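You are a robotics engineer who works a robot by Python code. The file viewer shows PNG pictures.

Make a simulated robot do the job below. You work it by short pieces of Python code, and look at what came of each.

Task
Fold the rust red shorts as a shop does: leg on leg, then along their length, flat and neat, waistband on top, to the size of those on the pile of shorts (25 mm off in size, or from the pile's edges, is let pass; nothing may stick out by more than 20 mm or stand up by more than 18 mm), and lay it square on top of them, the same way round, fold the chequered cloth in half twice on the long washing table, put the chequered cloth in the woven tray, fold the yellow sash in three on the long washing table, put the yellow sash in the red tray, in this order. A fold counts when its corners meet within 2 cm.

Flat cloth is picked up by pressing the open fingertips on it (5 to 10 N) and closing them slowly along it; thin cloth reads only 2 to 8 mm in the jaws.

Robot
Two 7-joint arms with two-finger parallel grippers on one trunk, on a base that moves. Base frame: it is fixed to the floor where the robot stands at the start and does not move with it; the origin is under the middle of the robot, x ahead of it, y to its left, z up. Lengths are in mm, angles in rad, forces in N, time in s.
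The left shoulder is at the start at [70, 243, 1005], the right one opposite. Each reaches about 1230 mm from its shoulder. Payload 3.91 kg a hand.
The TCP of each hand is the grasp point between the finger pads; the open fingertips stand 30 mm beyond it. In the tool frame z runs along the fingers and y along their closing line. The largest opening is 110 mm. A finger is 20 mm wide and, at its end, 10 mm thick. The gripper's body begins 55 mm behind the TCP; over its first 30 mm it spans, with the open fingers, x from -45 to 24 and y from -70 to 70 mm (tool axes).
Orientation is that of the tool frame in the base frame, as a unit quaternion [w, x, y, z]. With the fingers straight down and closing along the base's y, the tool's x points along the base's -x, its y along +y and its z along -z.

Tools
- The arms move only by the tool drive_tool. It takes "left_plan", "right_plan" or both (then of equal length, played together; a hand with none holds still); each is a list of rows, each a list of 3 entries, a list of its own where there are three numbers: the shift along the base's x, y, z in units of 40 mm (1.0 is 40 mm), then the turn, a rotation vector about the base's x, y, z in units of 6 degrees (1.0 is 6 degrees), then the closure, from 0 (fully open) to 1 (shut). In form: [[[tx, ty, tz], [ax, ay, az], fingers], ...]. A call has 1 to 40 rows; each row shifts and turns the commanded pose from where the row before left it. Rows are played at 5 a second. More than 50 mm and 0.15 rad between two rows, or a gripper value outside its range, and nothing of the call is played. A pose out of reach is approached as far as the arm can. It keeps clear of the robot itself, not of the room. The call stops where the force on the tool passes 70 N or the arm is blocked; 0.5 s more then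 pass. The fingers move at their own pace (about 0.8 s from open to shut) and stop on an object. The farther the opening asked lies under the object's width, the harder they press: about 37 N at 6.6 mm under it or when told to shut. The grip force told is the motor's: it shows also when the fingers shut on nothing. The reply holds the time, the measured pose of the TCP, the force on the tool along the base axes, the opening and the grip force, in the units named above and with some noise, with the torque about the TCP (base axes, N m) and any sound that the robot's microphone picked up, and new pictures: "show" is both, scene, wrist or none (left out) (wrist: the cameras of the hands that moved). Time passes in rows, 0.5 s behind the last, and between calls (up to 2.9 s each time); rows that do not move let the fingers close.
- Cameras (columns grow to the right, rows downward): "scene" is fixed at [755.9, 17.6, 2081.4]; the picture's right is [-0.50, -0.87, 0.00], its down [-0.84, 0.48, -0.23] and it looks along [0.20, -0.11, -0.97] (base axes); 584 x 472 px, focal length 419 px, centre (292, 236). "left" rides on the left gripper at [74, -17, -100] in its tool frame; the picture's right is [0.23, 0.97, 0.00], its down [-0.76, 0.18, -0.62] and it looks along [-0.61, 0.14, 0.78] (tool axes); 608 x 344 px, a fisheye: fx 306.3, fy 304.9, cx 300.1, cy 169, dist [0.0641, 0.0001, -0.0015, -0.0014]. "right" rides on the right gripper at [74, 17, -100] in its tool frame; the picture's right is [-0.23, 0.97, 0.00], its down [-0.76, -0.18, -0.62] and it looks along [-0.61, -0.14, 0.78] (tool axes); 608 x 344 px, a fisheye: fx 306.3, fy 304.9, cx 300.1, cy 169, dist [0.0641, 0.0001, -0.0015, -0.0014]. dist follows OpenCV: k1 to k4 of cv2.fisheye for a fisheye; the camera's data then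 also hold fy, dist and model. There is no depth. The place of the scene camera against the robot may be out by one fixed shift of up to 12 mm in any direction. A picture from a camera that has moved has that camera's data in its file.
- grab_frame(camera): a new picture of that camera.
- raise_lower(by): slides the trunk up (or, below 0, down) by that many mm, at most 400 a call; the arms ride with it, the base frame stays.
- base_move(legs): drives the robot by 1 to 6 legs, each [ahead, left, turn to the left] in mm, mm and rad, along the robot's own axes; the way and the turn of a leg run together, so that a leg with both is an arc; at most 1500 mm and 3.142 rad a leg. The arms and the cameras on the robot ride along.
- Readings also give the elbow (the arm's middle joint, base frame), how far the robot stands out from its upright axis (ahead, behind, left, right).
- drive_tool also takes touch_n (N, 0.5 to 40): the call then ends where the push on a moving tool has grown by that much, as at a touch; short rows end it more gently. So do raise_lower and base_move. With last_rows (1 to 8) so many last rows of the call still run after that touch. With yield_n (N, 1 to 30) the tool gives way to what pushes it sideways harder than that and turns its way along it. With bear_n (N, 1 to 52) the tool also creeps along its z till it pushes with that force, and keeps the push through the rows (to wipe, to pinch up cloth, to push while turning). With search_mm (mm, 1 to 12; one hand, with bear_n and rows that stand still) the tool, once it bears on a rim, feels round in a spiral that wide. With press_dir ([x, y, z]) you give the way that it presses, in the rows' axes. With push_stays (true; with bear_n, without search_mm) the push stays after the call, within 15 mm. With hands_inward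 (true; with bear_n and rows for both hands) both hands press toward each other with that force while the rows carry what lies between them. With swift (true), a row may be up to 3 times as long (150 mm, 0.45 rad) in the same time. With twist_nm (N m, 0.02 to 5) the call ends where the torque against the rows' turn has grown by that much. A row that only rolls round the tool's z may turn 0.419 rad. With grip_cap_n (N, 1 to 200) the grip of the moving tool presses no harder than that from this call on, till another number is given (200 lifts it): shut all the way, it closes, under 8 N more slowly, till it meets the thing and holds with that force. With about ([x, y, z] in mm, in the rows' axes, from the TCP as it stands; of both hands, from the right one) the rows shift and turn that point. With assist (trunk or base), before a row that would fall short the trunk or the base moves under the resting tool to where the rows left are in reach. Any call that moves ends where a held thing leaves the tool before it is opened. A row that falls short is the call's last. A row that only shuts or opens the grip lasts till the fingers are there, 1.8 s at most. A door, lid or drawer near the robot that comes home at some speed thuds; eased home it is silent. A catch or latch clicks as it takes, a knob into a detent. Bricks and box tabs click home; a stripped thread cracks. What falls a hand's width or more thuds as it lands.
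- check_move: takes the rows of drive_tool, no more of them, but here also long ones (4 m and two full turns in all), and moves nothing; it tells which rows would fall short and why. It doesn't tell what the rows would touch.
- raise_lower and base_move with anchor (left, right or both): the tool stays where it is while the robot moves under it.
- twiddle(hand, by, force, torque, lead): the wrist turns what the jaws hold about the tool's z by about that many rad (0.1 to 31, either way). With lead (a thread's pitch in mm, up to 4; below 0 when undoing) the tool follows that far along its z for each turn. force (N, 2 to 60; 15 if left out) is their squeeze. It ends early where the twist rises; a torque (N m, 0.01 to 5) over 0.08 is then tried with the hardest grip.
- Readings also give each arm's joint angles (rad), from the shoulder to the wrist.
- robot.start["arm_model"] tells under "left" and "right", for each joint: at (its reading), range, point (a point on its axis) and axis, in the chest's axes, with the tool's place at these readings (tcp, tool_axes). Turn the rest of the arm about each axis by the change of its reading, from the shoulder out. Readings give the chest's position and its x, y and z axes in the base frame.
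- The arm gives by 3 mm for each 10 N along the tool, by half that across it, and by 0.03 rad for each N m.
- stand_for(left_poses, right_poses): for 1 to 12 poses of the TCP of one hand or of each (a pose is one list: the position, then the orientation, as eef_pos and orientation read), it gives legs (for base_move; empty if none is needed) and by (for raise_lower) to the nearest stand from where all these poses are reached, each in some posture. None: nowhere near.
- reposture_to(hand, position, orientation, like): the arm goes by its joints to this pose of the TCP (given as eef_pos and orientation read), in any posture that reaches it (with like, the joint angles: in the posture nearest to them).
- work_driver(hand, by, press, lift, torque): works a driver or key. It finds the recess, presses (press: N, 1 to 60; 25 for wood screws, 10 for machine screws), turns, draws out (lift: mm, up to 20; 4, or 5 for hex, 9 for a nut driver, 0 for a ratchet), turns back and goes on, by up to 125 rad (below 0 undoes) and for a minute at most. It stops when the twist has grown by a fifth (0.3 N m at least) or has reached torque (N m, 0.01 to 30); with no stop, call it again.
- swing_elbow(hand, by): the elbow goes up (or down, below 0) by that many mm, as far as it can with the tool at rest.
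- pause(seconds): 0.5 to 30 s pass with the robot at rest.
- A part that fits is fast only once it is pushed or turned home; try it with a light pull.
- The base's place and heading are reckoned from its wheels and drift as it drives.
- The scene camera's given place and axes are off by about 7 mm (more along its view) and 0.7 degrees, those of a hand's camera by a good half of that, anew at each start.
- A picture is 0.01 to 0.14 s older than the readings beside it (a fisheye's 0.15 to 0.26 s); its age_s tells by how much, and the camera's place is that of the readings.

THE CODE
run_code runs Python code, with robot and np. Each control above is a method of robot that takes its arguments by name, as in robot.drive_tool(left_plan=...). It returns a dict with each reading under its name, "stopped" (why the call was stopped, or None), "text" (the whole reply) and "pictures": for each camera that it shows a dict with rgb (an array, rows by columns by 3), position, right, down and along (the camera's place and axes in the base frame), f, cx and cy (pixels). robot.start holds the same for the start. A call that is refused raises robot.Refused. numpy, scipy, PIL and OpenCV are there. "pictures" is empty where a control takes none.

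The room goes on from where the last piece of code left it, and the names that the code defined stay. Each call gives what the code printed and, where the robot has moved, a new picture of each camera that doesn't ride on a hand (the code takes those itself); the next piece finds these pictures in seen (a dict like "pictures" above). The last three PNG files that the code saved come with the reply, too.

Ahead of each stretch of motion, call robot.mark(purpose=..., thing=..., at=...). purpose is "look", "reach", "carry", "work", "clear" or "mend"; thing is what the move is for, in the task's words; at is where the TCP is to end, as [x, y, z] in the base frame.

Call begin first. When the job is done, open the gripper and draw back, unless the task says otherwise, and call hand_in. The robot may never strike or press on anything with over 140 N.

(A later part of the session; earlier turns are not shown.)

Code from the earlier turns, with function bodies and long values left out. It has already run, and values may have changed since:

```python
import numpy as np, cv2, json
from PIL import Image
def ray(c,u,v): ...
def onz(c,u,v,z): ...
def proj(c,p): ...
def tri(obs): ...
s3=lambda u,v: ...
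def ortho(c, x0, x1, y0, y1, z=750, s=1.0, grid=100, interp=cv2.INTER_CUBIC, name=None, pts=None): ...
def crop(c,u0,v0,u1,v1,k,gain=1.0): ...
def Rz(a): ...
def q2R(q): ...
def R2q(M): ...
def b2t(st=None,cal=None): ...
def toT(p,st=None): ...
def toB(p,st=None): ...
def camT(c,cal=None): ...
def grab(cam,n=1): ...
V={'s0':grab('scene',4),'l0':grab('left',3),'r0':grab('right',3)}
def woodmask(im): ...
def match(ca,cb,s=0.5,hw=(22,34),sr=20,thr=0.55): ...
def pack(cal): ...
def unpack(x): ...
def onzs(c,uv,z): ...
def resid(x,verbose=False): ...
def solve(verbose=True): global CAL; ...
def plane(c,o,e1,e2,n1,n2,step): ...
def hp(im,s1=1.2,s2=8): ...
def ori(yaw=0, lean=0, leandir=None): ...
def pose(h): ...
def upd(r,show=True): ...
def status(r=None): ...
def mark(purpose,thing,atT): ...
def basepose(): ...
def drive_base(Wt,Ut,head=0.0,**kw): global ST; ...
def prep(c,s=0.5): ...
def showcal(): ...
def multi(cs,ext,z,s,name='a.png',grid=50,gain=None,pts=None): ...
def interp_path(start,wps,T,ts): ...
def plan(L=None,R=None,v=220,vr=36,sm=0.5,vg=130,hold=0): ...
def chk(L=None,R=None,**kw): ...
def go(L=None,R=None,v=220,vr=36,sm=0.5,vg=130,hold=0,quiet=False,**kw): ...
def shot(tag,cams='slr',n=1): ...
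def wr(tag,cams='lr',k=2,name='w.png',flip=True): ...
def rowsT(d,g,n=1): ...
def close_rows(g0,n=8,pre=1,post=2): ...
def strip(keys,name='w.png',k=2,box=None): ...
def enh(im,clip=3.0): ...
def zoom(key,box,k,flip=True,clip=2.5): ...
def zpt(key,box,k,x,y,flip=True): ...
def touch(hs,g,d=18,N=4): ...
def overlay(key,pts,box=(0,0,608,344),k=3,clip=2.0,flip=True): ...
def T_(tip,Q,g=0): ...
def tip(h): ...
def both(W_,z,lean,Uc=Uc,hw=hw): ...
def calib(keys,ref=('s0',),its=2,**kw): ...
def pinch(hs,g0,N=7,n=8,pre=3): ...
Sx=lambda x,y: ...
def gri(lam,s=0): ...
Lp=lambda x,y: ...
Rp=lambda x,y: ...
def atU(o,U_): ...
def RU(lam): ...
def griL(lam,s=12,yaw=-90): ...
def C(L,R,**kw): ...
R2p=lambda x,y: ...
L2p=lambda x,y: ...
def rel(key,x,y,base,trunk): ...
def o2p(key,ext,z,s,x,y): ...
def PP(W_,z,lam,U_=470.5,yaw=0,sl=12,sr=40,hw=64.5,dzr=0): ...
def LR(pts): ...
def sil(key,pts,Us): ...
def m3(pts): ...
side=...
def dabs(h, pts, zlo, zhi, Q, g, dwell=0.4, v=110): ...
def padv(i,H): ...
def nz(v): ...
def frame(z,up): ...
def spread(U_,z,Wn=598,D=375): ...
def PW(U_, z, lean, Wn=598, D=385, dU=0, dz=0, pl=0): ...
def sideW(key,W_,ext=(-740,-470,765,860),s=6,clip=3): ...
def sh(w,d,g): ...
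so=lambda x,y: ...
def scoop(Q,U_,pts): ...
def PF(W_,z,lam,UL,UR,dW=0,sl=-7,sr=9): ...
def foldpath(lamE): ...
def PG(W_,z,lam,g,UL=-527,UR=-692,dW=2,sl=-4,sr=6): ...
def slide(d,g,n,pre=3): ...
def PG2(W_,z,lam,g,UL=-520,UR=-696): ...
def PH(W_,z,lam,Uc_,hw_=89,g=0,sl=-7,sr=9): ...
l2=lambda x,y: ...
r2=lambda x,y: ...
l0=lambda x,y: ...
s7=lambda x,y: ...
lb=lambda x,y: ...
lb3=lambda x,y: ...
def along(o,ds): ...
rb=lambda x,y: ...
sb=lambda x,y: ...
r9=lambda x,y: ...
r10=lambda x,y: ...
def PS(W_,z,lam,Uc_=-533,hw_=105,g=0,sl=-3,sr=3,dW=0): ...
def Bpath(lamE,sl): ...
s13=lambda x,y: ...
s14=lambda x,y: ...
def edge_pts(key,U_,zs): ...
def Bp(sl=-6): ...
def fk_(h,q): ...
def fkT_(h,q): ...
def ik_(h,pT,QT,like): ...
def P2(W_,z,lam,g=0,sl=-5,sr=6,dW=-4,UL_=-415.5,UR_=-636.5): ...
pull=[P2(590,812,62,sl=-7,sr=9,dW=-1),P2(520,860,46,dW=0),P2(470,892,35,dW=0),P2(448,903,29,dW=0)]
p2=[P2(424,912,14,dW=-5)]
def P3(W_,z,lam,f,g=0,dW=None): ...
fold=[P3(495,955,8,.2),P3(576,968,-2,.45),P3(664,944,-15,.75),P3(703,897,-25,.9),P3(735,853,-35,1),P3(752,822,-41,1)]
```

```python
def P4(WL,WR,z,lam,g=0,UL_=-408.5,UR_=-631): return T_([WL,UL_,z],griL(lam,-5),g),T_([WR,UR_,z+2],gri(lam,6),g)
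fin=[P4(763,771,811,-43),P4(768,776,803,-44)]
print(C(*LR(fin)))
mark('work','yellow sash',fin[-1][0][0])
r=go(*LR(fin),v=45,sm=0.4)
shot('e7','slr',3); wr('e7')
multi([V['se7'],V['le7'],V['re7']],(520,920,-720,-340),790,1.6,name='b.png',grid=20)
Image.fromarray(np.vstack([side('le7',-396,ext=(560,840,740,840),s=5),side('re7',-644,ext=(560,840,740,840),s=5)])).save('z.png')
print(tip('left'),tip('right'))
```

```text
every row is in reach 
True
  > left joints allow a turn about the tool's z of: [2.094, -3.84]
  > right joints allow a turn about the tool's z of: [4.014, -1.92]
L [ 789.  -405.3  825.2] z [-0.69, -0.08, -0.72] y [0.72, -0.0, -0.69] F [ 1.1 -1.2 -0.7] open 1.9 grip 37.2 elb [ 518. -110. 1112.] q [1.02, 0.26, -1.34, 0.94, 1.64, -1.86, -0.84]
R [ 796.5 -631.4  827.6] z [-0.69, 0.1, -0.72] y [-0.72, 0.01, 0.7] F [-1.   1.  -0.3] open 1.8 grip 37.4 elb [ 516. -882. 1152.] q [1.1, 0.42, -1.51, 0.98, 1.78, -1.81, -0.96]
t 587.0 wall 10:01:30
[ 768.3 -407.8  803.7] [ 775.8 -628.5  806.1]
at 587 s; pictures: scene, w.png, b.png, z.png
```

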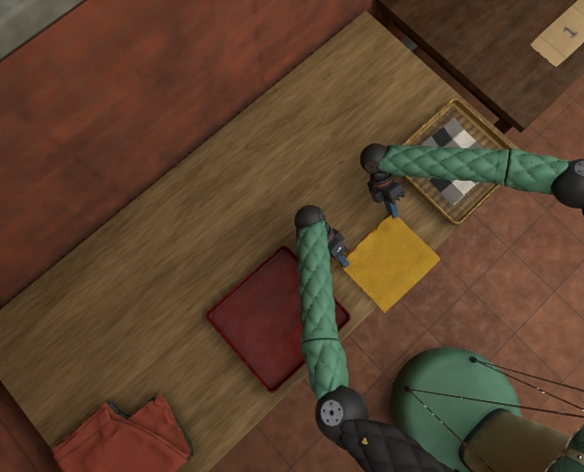

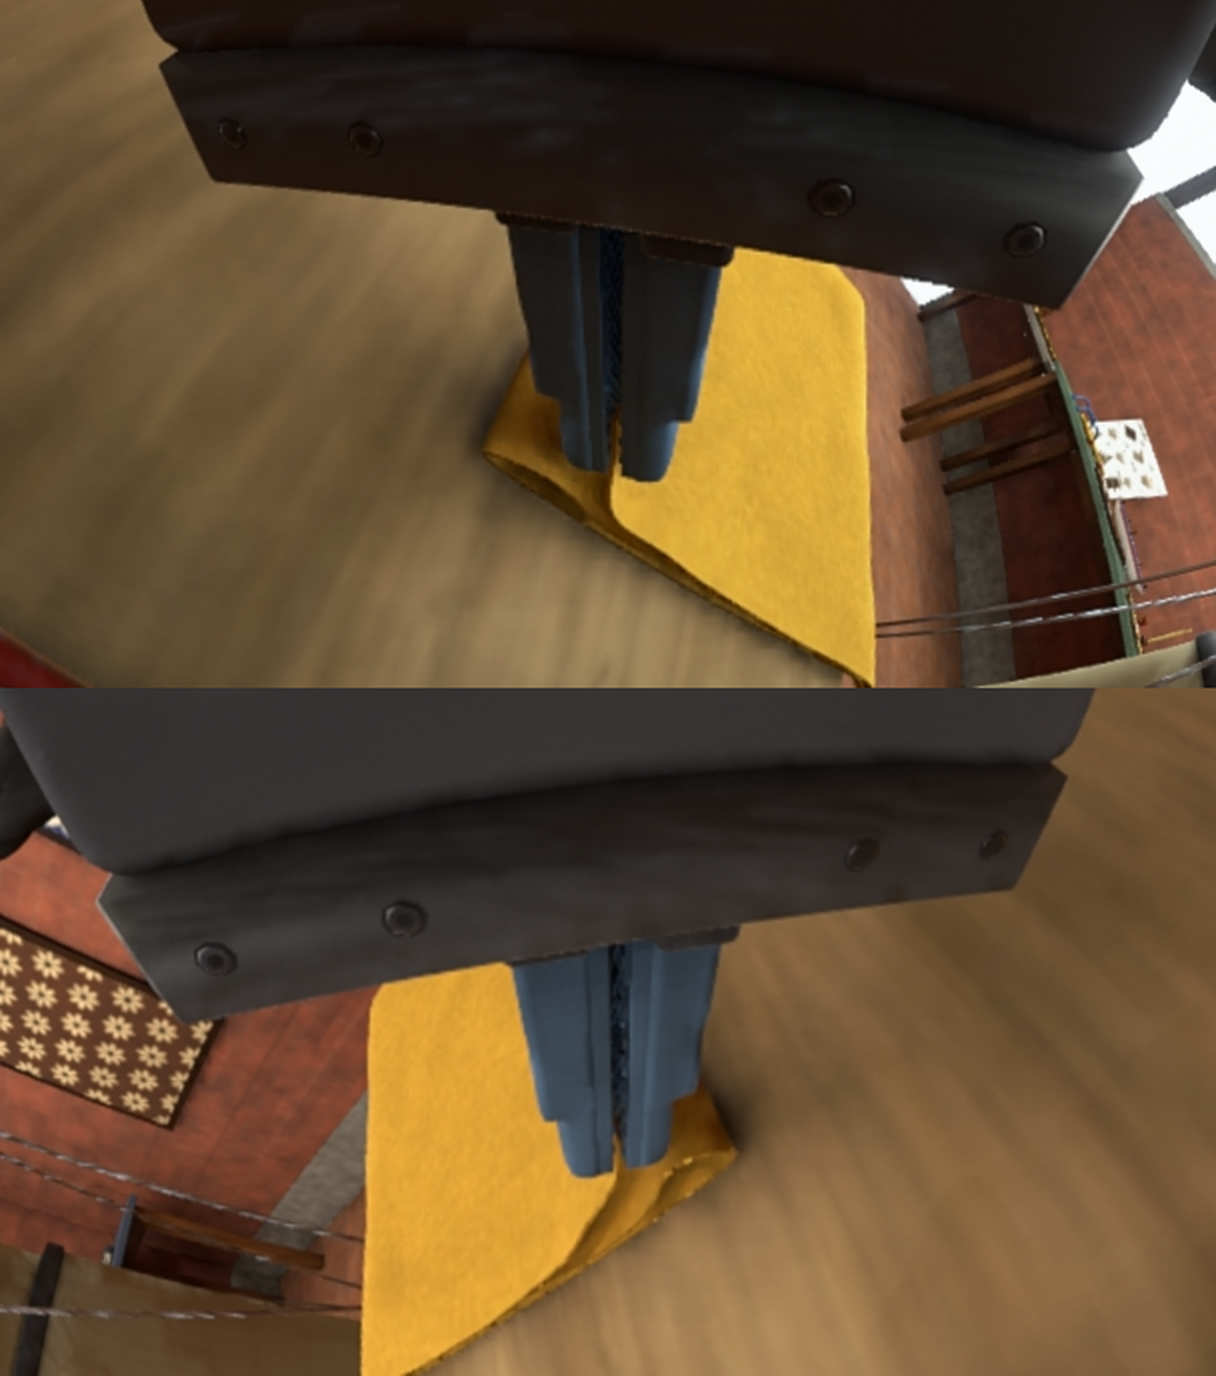

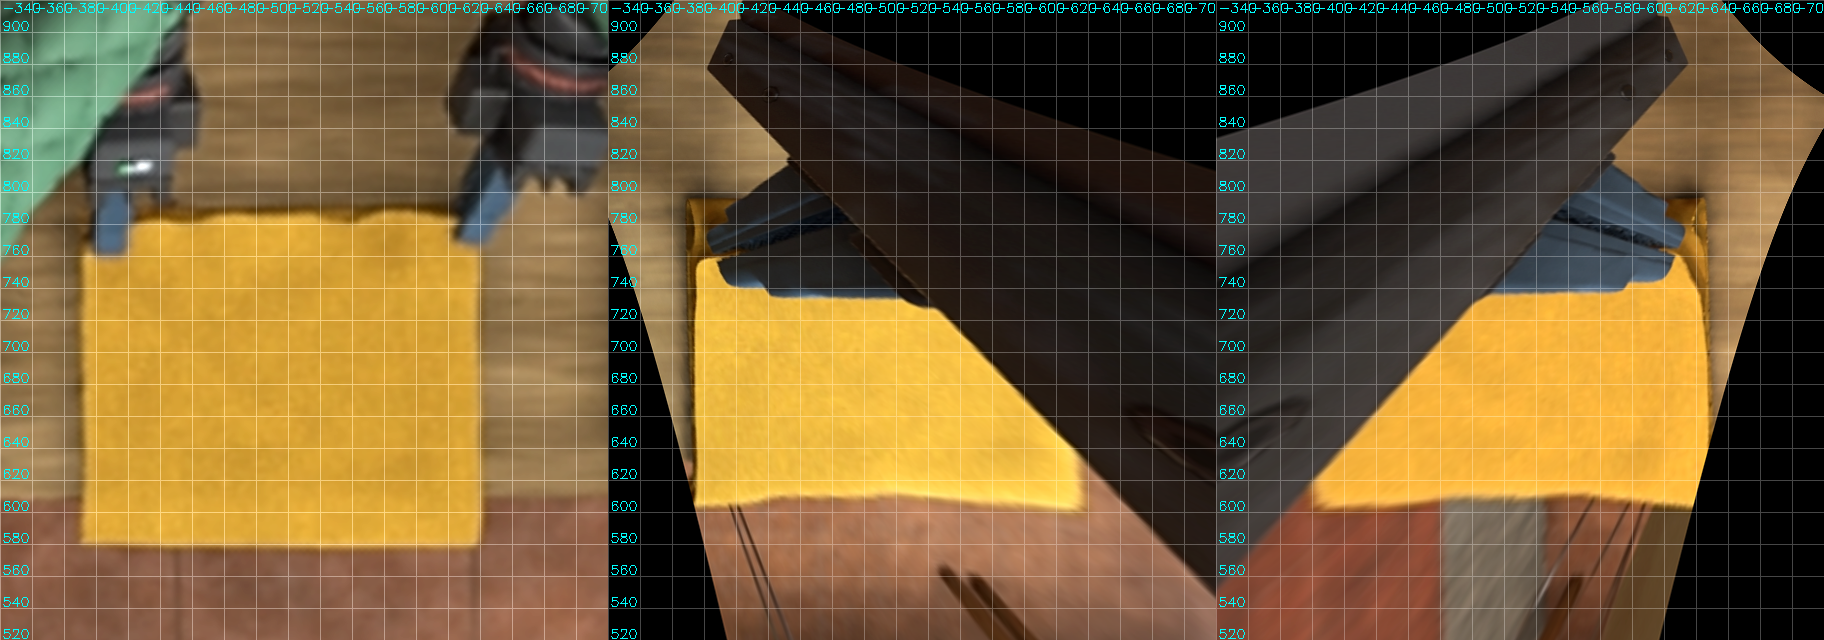

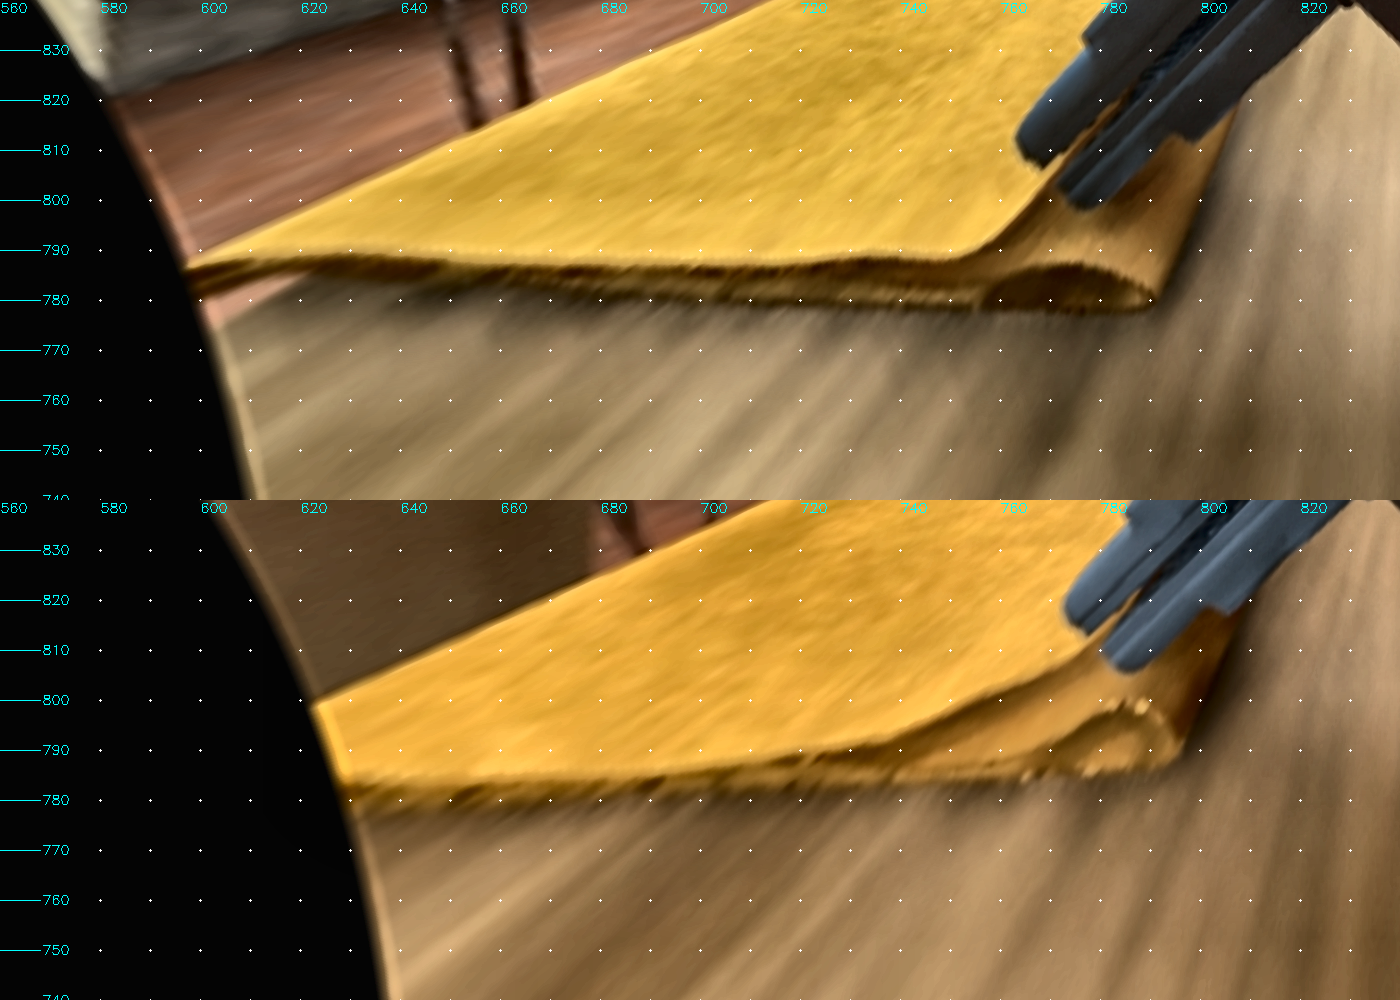

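```python
a,b=P4(768,776,803,-44)
L=[sh(a,[-2,0,4],16),sh(a,[22,0,8],18),sh(a,[42,4,30],22)]
R=[sh(b,[-2,0,4],16),sh(b,[22,0,8],18),sh(b,[42,-4,30],22)]
L.append(T_([760,-385,900],griL(-15,-7),35)); R.append(T_([765,-655,900],gri(-15,8),35))
print(C(L,R))
mark('clear','yellow sash',L[-1][0])
r=go(L,R,v=[30,55,90,140],vg=35,sm=0.4)
shot('e8','slr',3); wr('e8')
multi([V['se8'],V['le8'],V['re8']],(520,920,-720,-340),787,1.6,name='b.png',grid=20)
Image.fromarray(np.vstack([side('le8',-396,ext=(560,840,740,840),s=5),side('re8',-644,ext=(560,840,740,840),s=5)])).save('z.png')
```

```text
every row is in reach 
True
  > left joints allow a turn about the tool's z of: [2.269, -3.665]
  > right joints allow a turn about the tool's z of: [3.665, -2.094]
L [ 769.  -380.3  927.9] z [-0.26, -0.12, -0.96] y [0.96, -0.0, -0.27] F [0.6 0.3 0.3] open 34.5 grip 0.1 elb [ 489.   27. 1152.] q [1.06, 0.52, -1.31, 1.52, 1.42, -1.58, -0.61]
R [ 774.2 -659.   927.9] z [-0.26, 0.14, -0.95] y [-0.96, -0.01, 0.27] F [-0.2 -0.1 -0.4] open 35.2 grip 0.0 elb [  458. -1022.  1220.] q [1.18, 0.72, -1.48, 1.54, 1.56, -1.47, -0.77]
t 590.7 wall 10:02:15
at 591 s; pictures: scene, w.png, b.png, z.png
```

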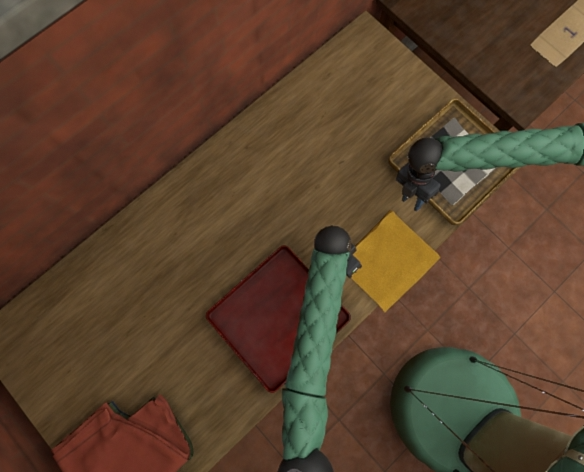

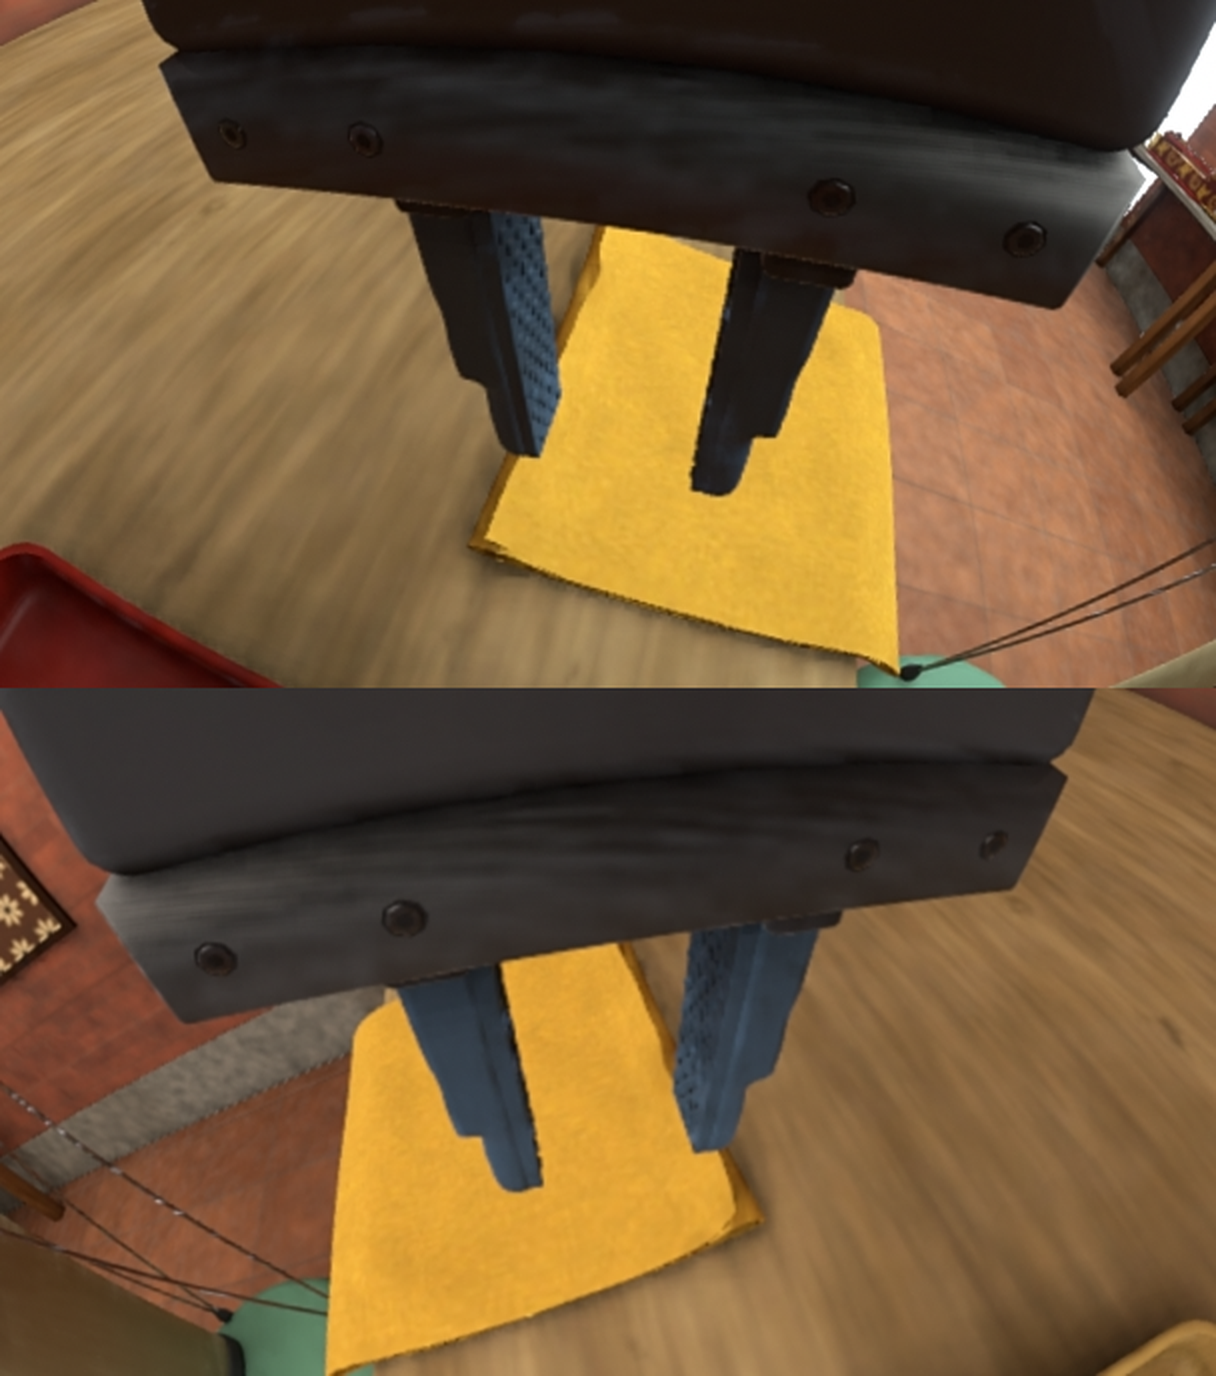

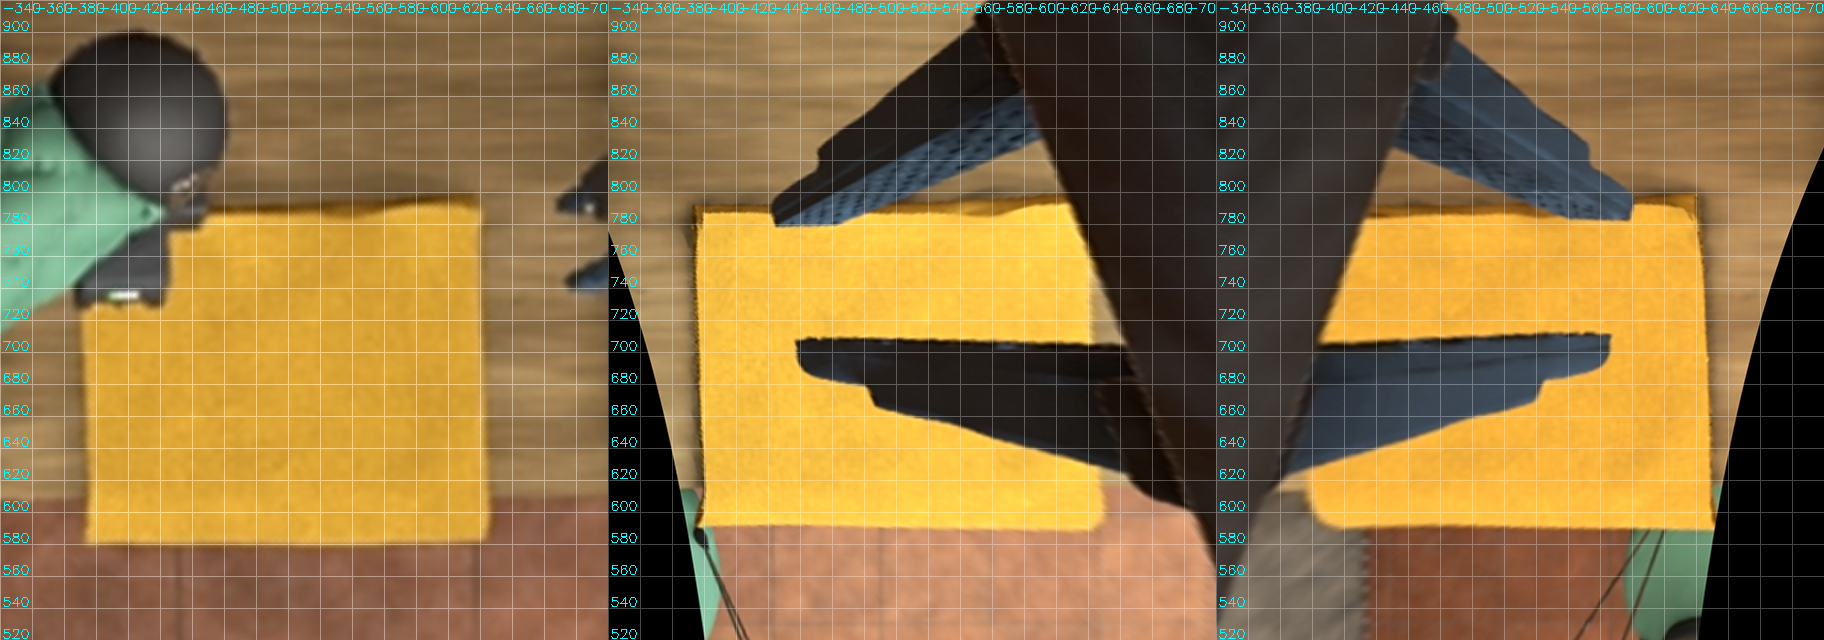

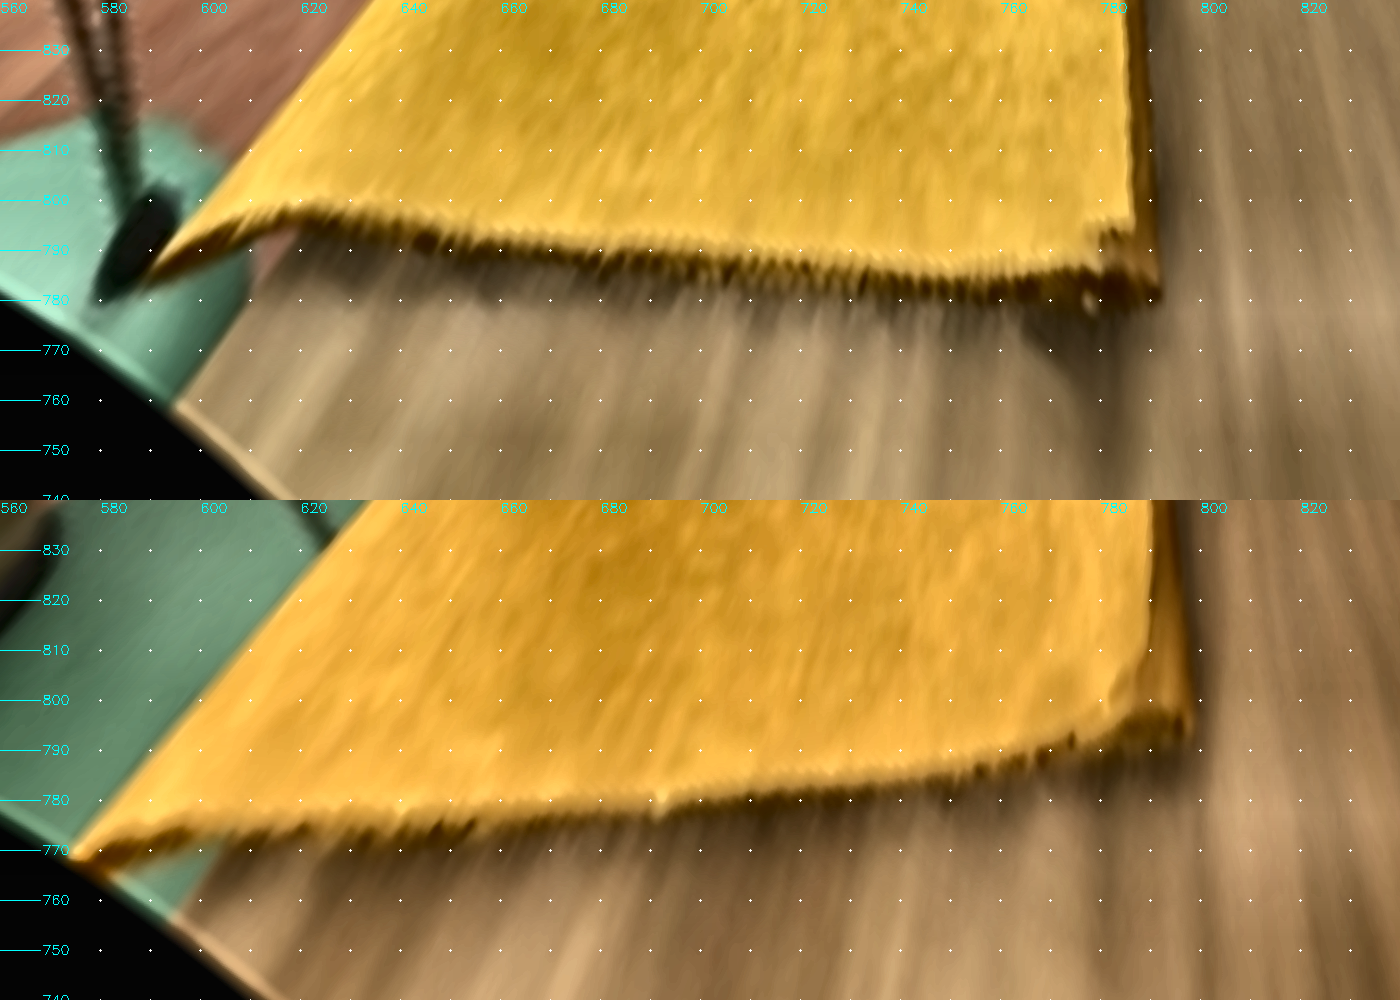

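```python
shot('e8','lr',10)
a=zoom('le8',(215,240,295,310),11); b=zoom('re8',(320,225,400,295),11)
Image.fromarray(np.hstack([a,b])).save('z.png')
ia=ortho(camT(V['le8']),740,820,-450,-370,z=789,s=10,grid=10); ib=ortho(camT(V['re8']),740,820,-670,-590,z=789,s=10,grid=10)
Image.fromarray(np.hstack([enh(ia.astype(np.uint8),2),enh(ib.astype(np.uint8),2)])).save('b.png')
```

```text
at 591 s; pictures: z.png, b.png
```

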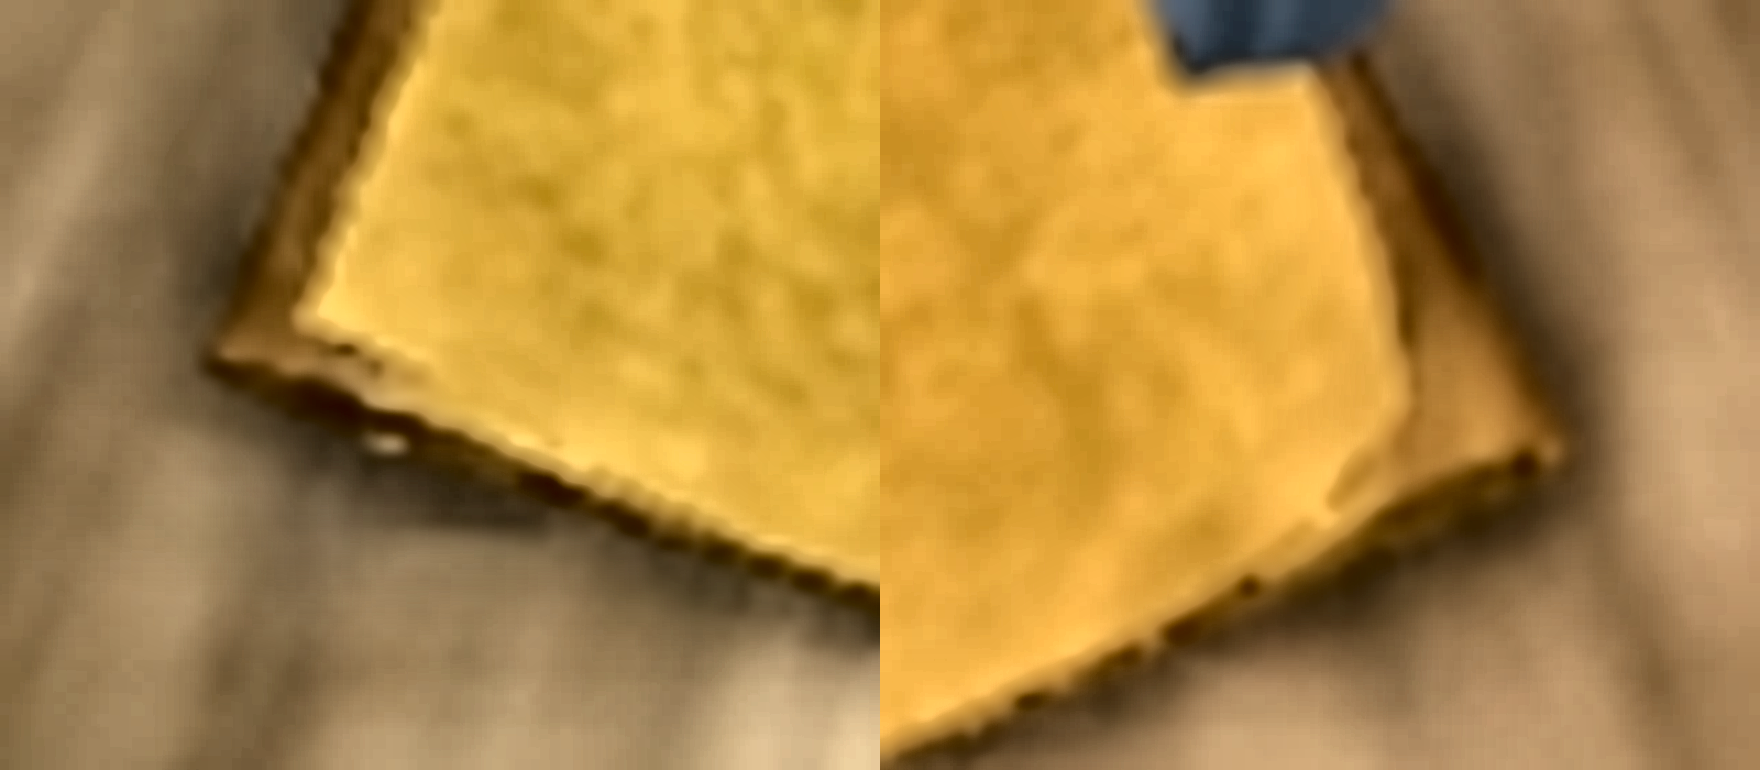

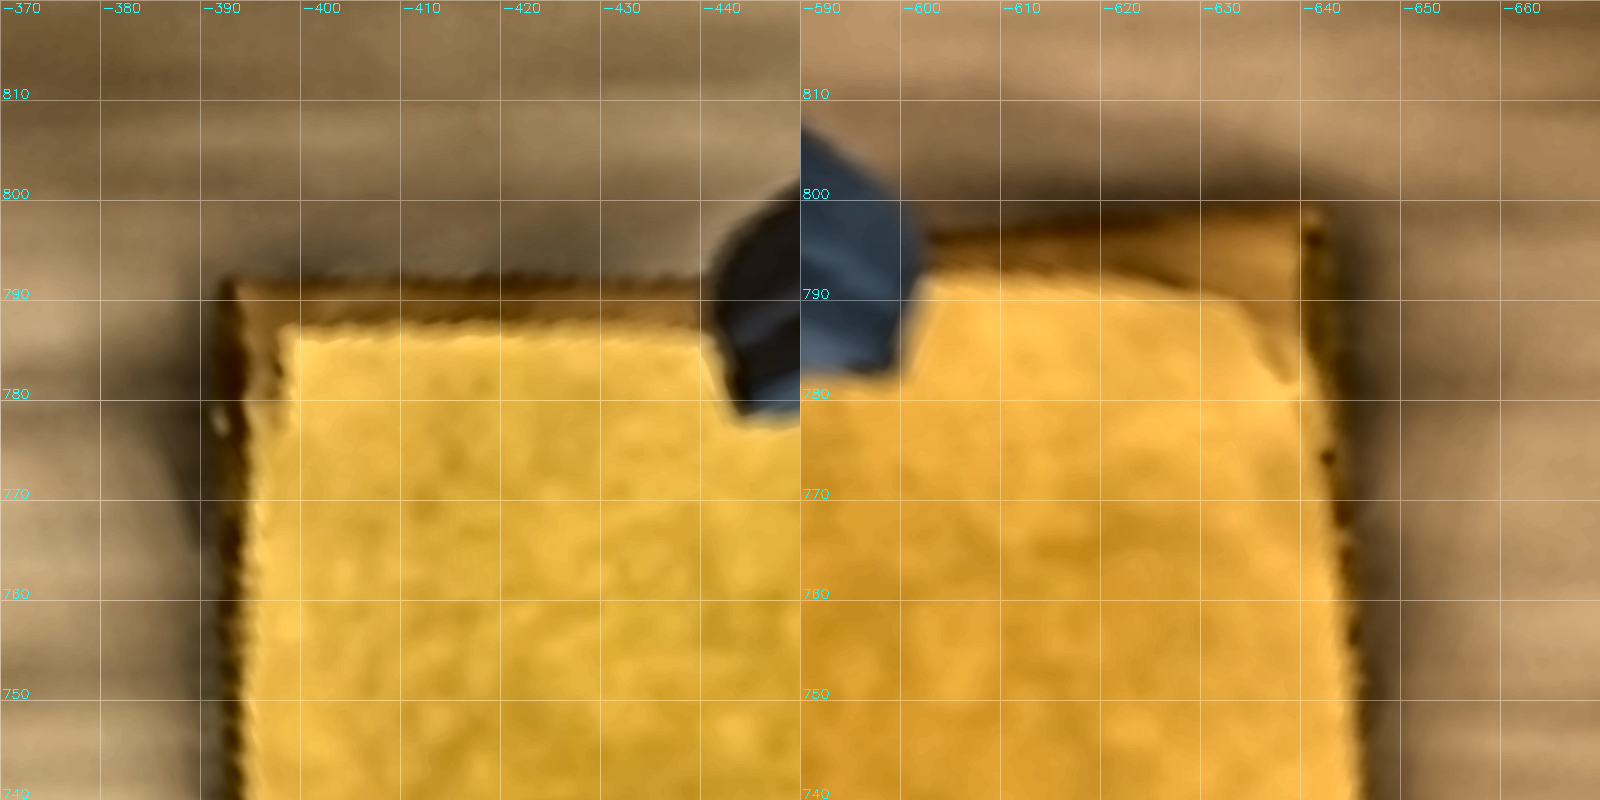

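```python
a=zoom('le8',(280,100,360,170),11); Image.fromarray(a).save('z.png')
```

```text
at 591 s; pictures: z.png
```

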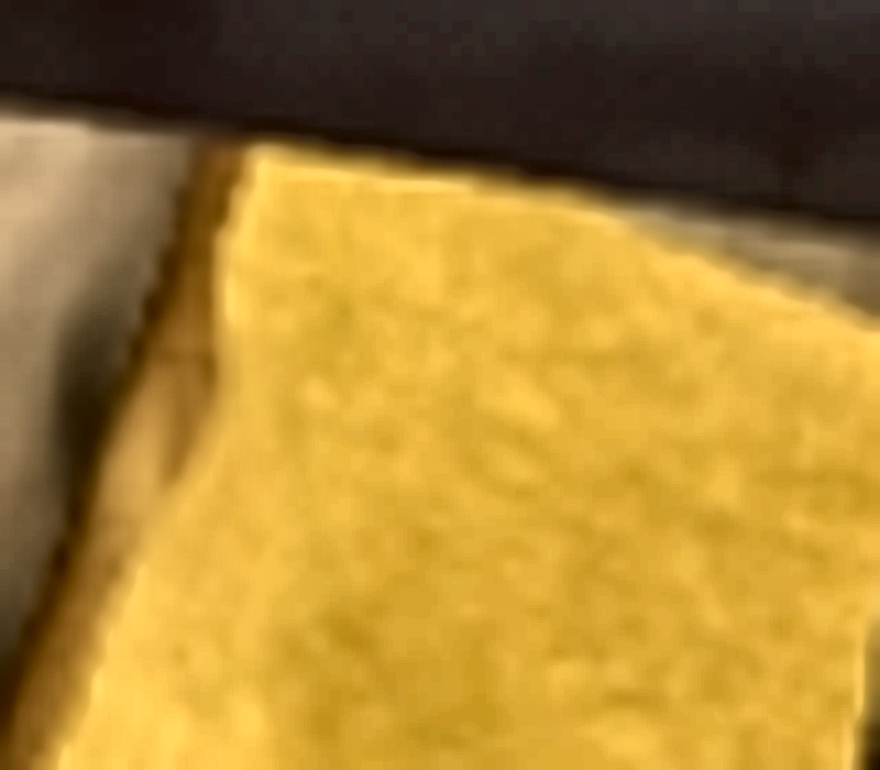

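```python
L=[T_([779,-406,815],griL(0,-2),6),T_([780,-406,787],griL(0,-2),6)]
R=[T_([785,-631,815],gri(0,2),6),T_([786,-631,787],gri(0,2),6)]
print(C(L,R))
mark('work','yellow sash',L[-1][0])
r=go(L,R,v=[130,55],quiet=True)
r=robot.drive_tool(left_plan=rowsT([0,0,0],6,4),right_plan=rowsT([0,0,0],6,4),bear_n=6); upd(r)
mark('clear','yellow sash',[700,-400,900])
L=[T_([780,-406,812],griL(0,-2),8),T_([740,-398,860],griL(5,-5),25)]
R=[T_([786,-631,812],gri(0,2),8),T_([745,-642,860],gri(5,6),25)]
r=go(L,R,v=[80,140])
shot('e9','slr',6); wr('e9')
ia=ortho(camT(V['le9']),740,820,-450,-370,z=787,s=10,grid=10); ib=ortho(camT(V['re9']),740,820,-670,-590,z=787,s=10,grid=10)
Image.fromarray(np.hstack([enh(ia.astype(np.uint8),2),enh(ib.astype(np.uint8),2)])).save('b.png')
Image.fromarray(np.vstack([side('le9',-394,ext=(560,840,740,840),s=5),side('re9',-643,ext=(560,840,740,840),s=5)])).save('z.png')
```

```text
every row is in reach 
True
  > left joints allow a turn about the tool's z of: [2.443, -4.363]
  > right joints allow a turn about the tool's z of: [3.84, -2.269]
L [ 778.3 -407.6  814.2] z [0.0, -0.03, -1.0] y [1.0, 0.0, 0.0] F [-0.9  0.9  5.8] open 5.8 grip 0.6 elb [ 483.   -3. 1108.] q [1.0, 0.46, -1.42, 1.47, 1.08, -1.38, -0.56]
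R [ 785.6 -630.9  812.8] z [0.0, 0.04, -1.0] y [-1.0, 0.0, -0.0] F [-2.1 -0.6  6.7] open 6.2 grip 0.1 elb [ 460. -993. 1171.] q [1.1, 0.65, -1.56, 1.51, 1.22, -1.24, -0.66]
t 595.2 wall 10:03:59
  > left joints allow a turn about the tool's z of: [2.618, -4.363]
  > right joints allow a turn about the tool's z of: [4.538, -2.443]
L [ 737.1 -395.8  885.1] z [0.08, -0.09, -0.99] y [1.0, -0.0, 0.09] F [ 0.3 -0.4 -0.5] open 25.0 grip 0.0 elb [ 463.   55. 1126.] q [1.0, 0.58, -1.38, 1.72, 1.04, -1.39, -0.46]
R [ 744.2 -645.7  887.8] z [0.09, 0.1, -0.99] y [-1.0, 0.0, -0.09] F [ 0.2 -0.6  1.1] open 24.6 grip 0.1 elb [  426. -1053.  1202.] q [1.12, 0.79, -1.53, 1.76, 1.17, -1.22, -0.56]
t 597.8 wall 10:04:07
at 598 s; pictures: scene, w.png, b.png, z.png
```

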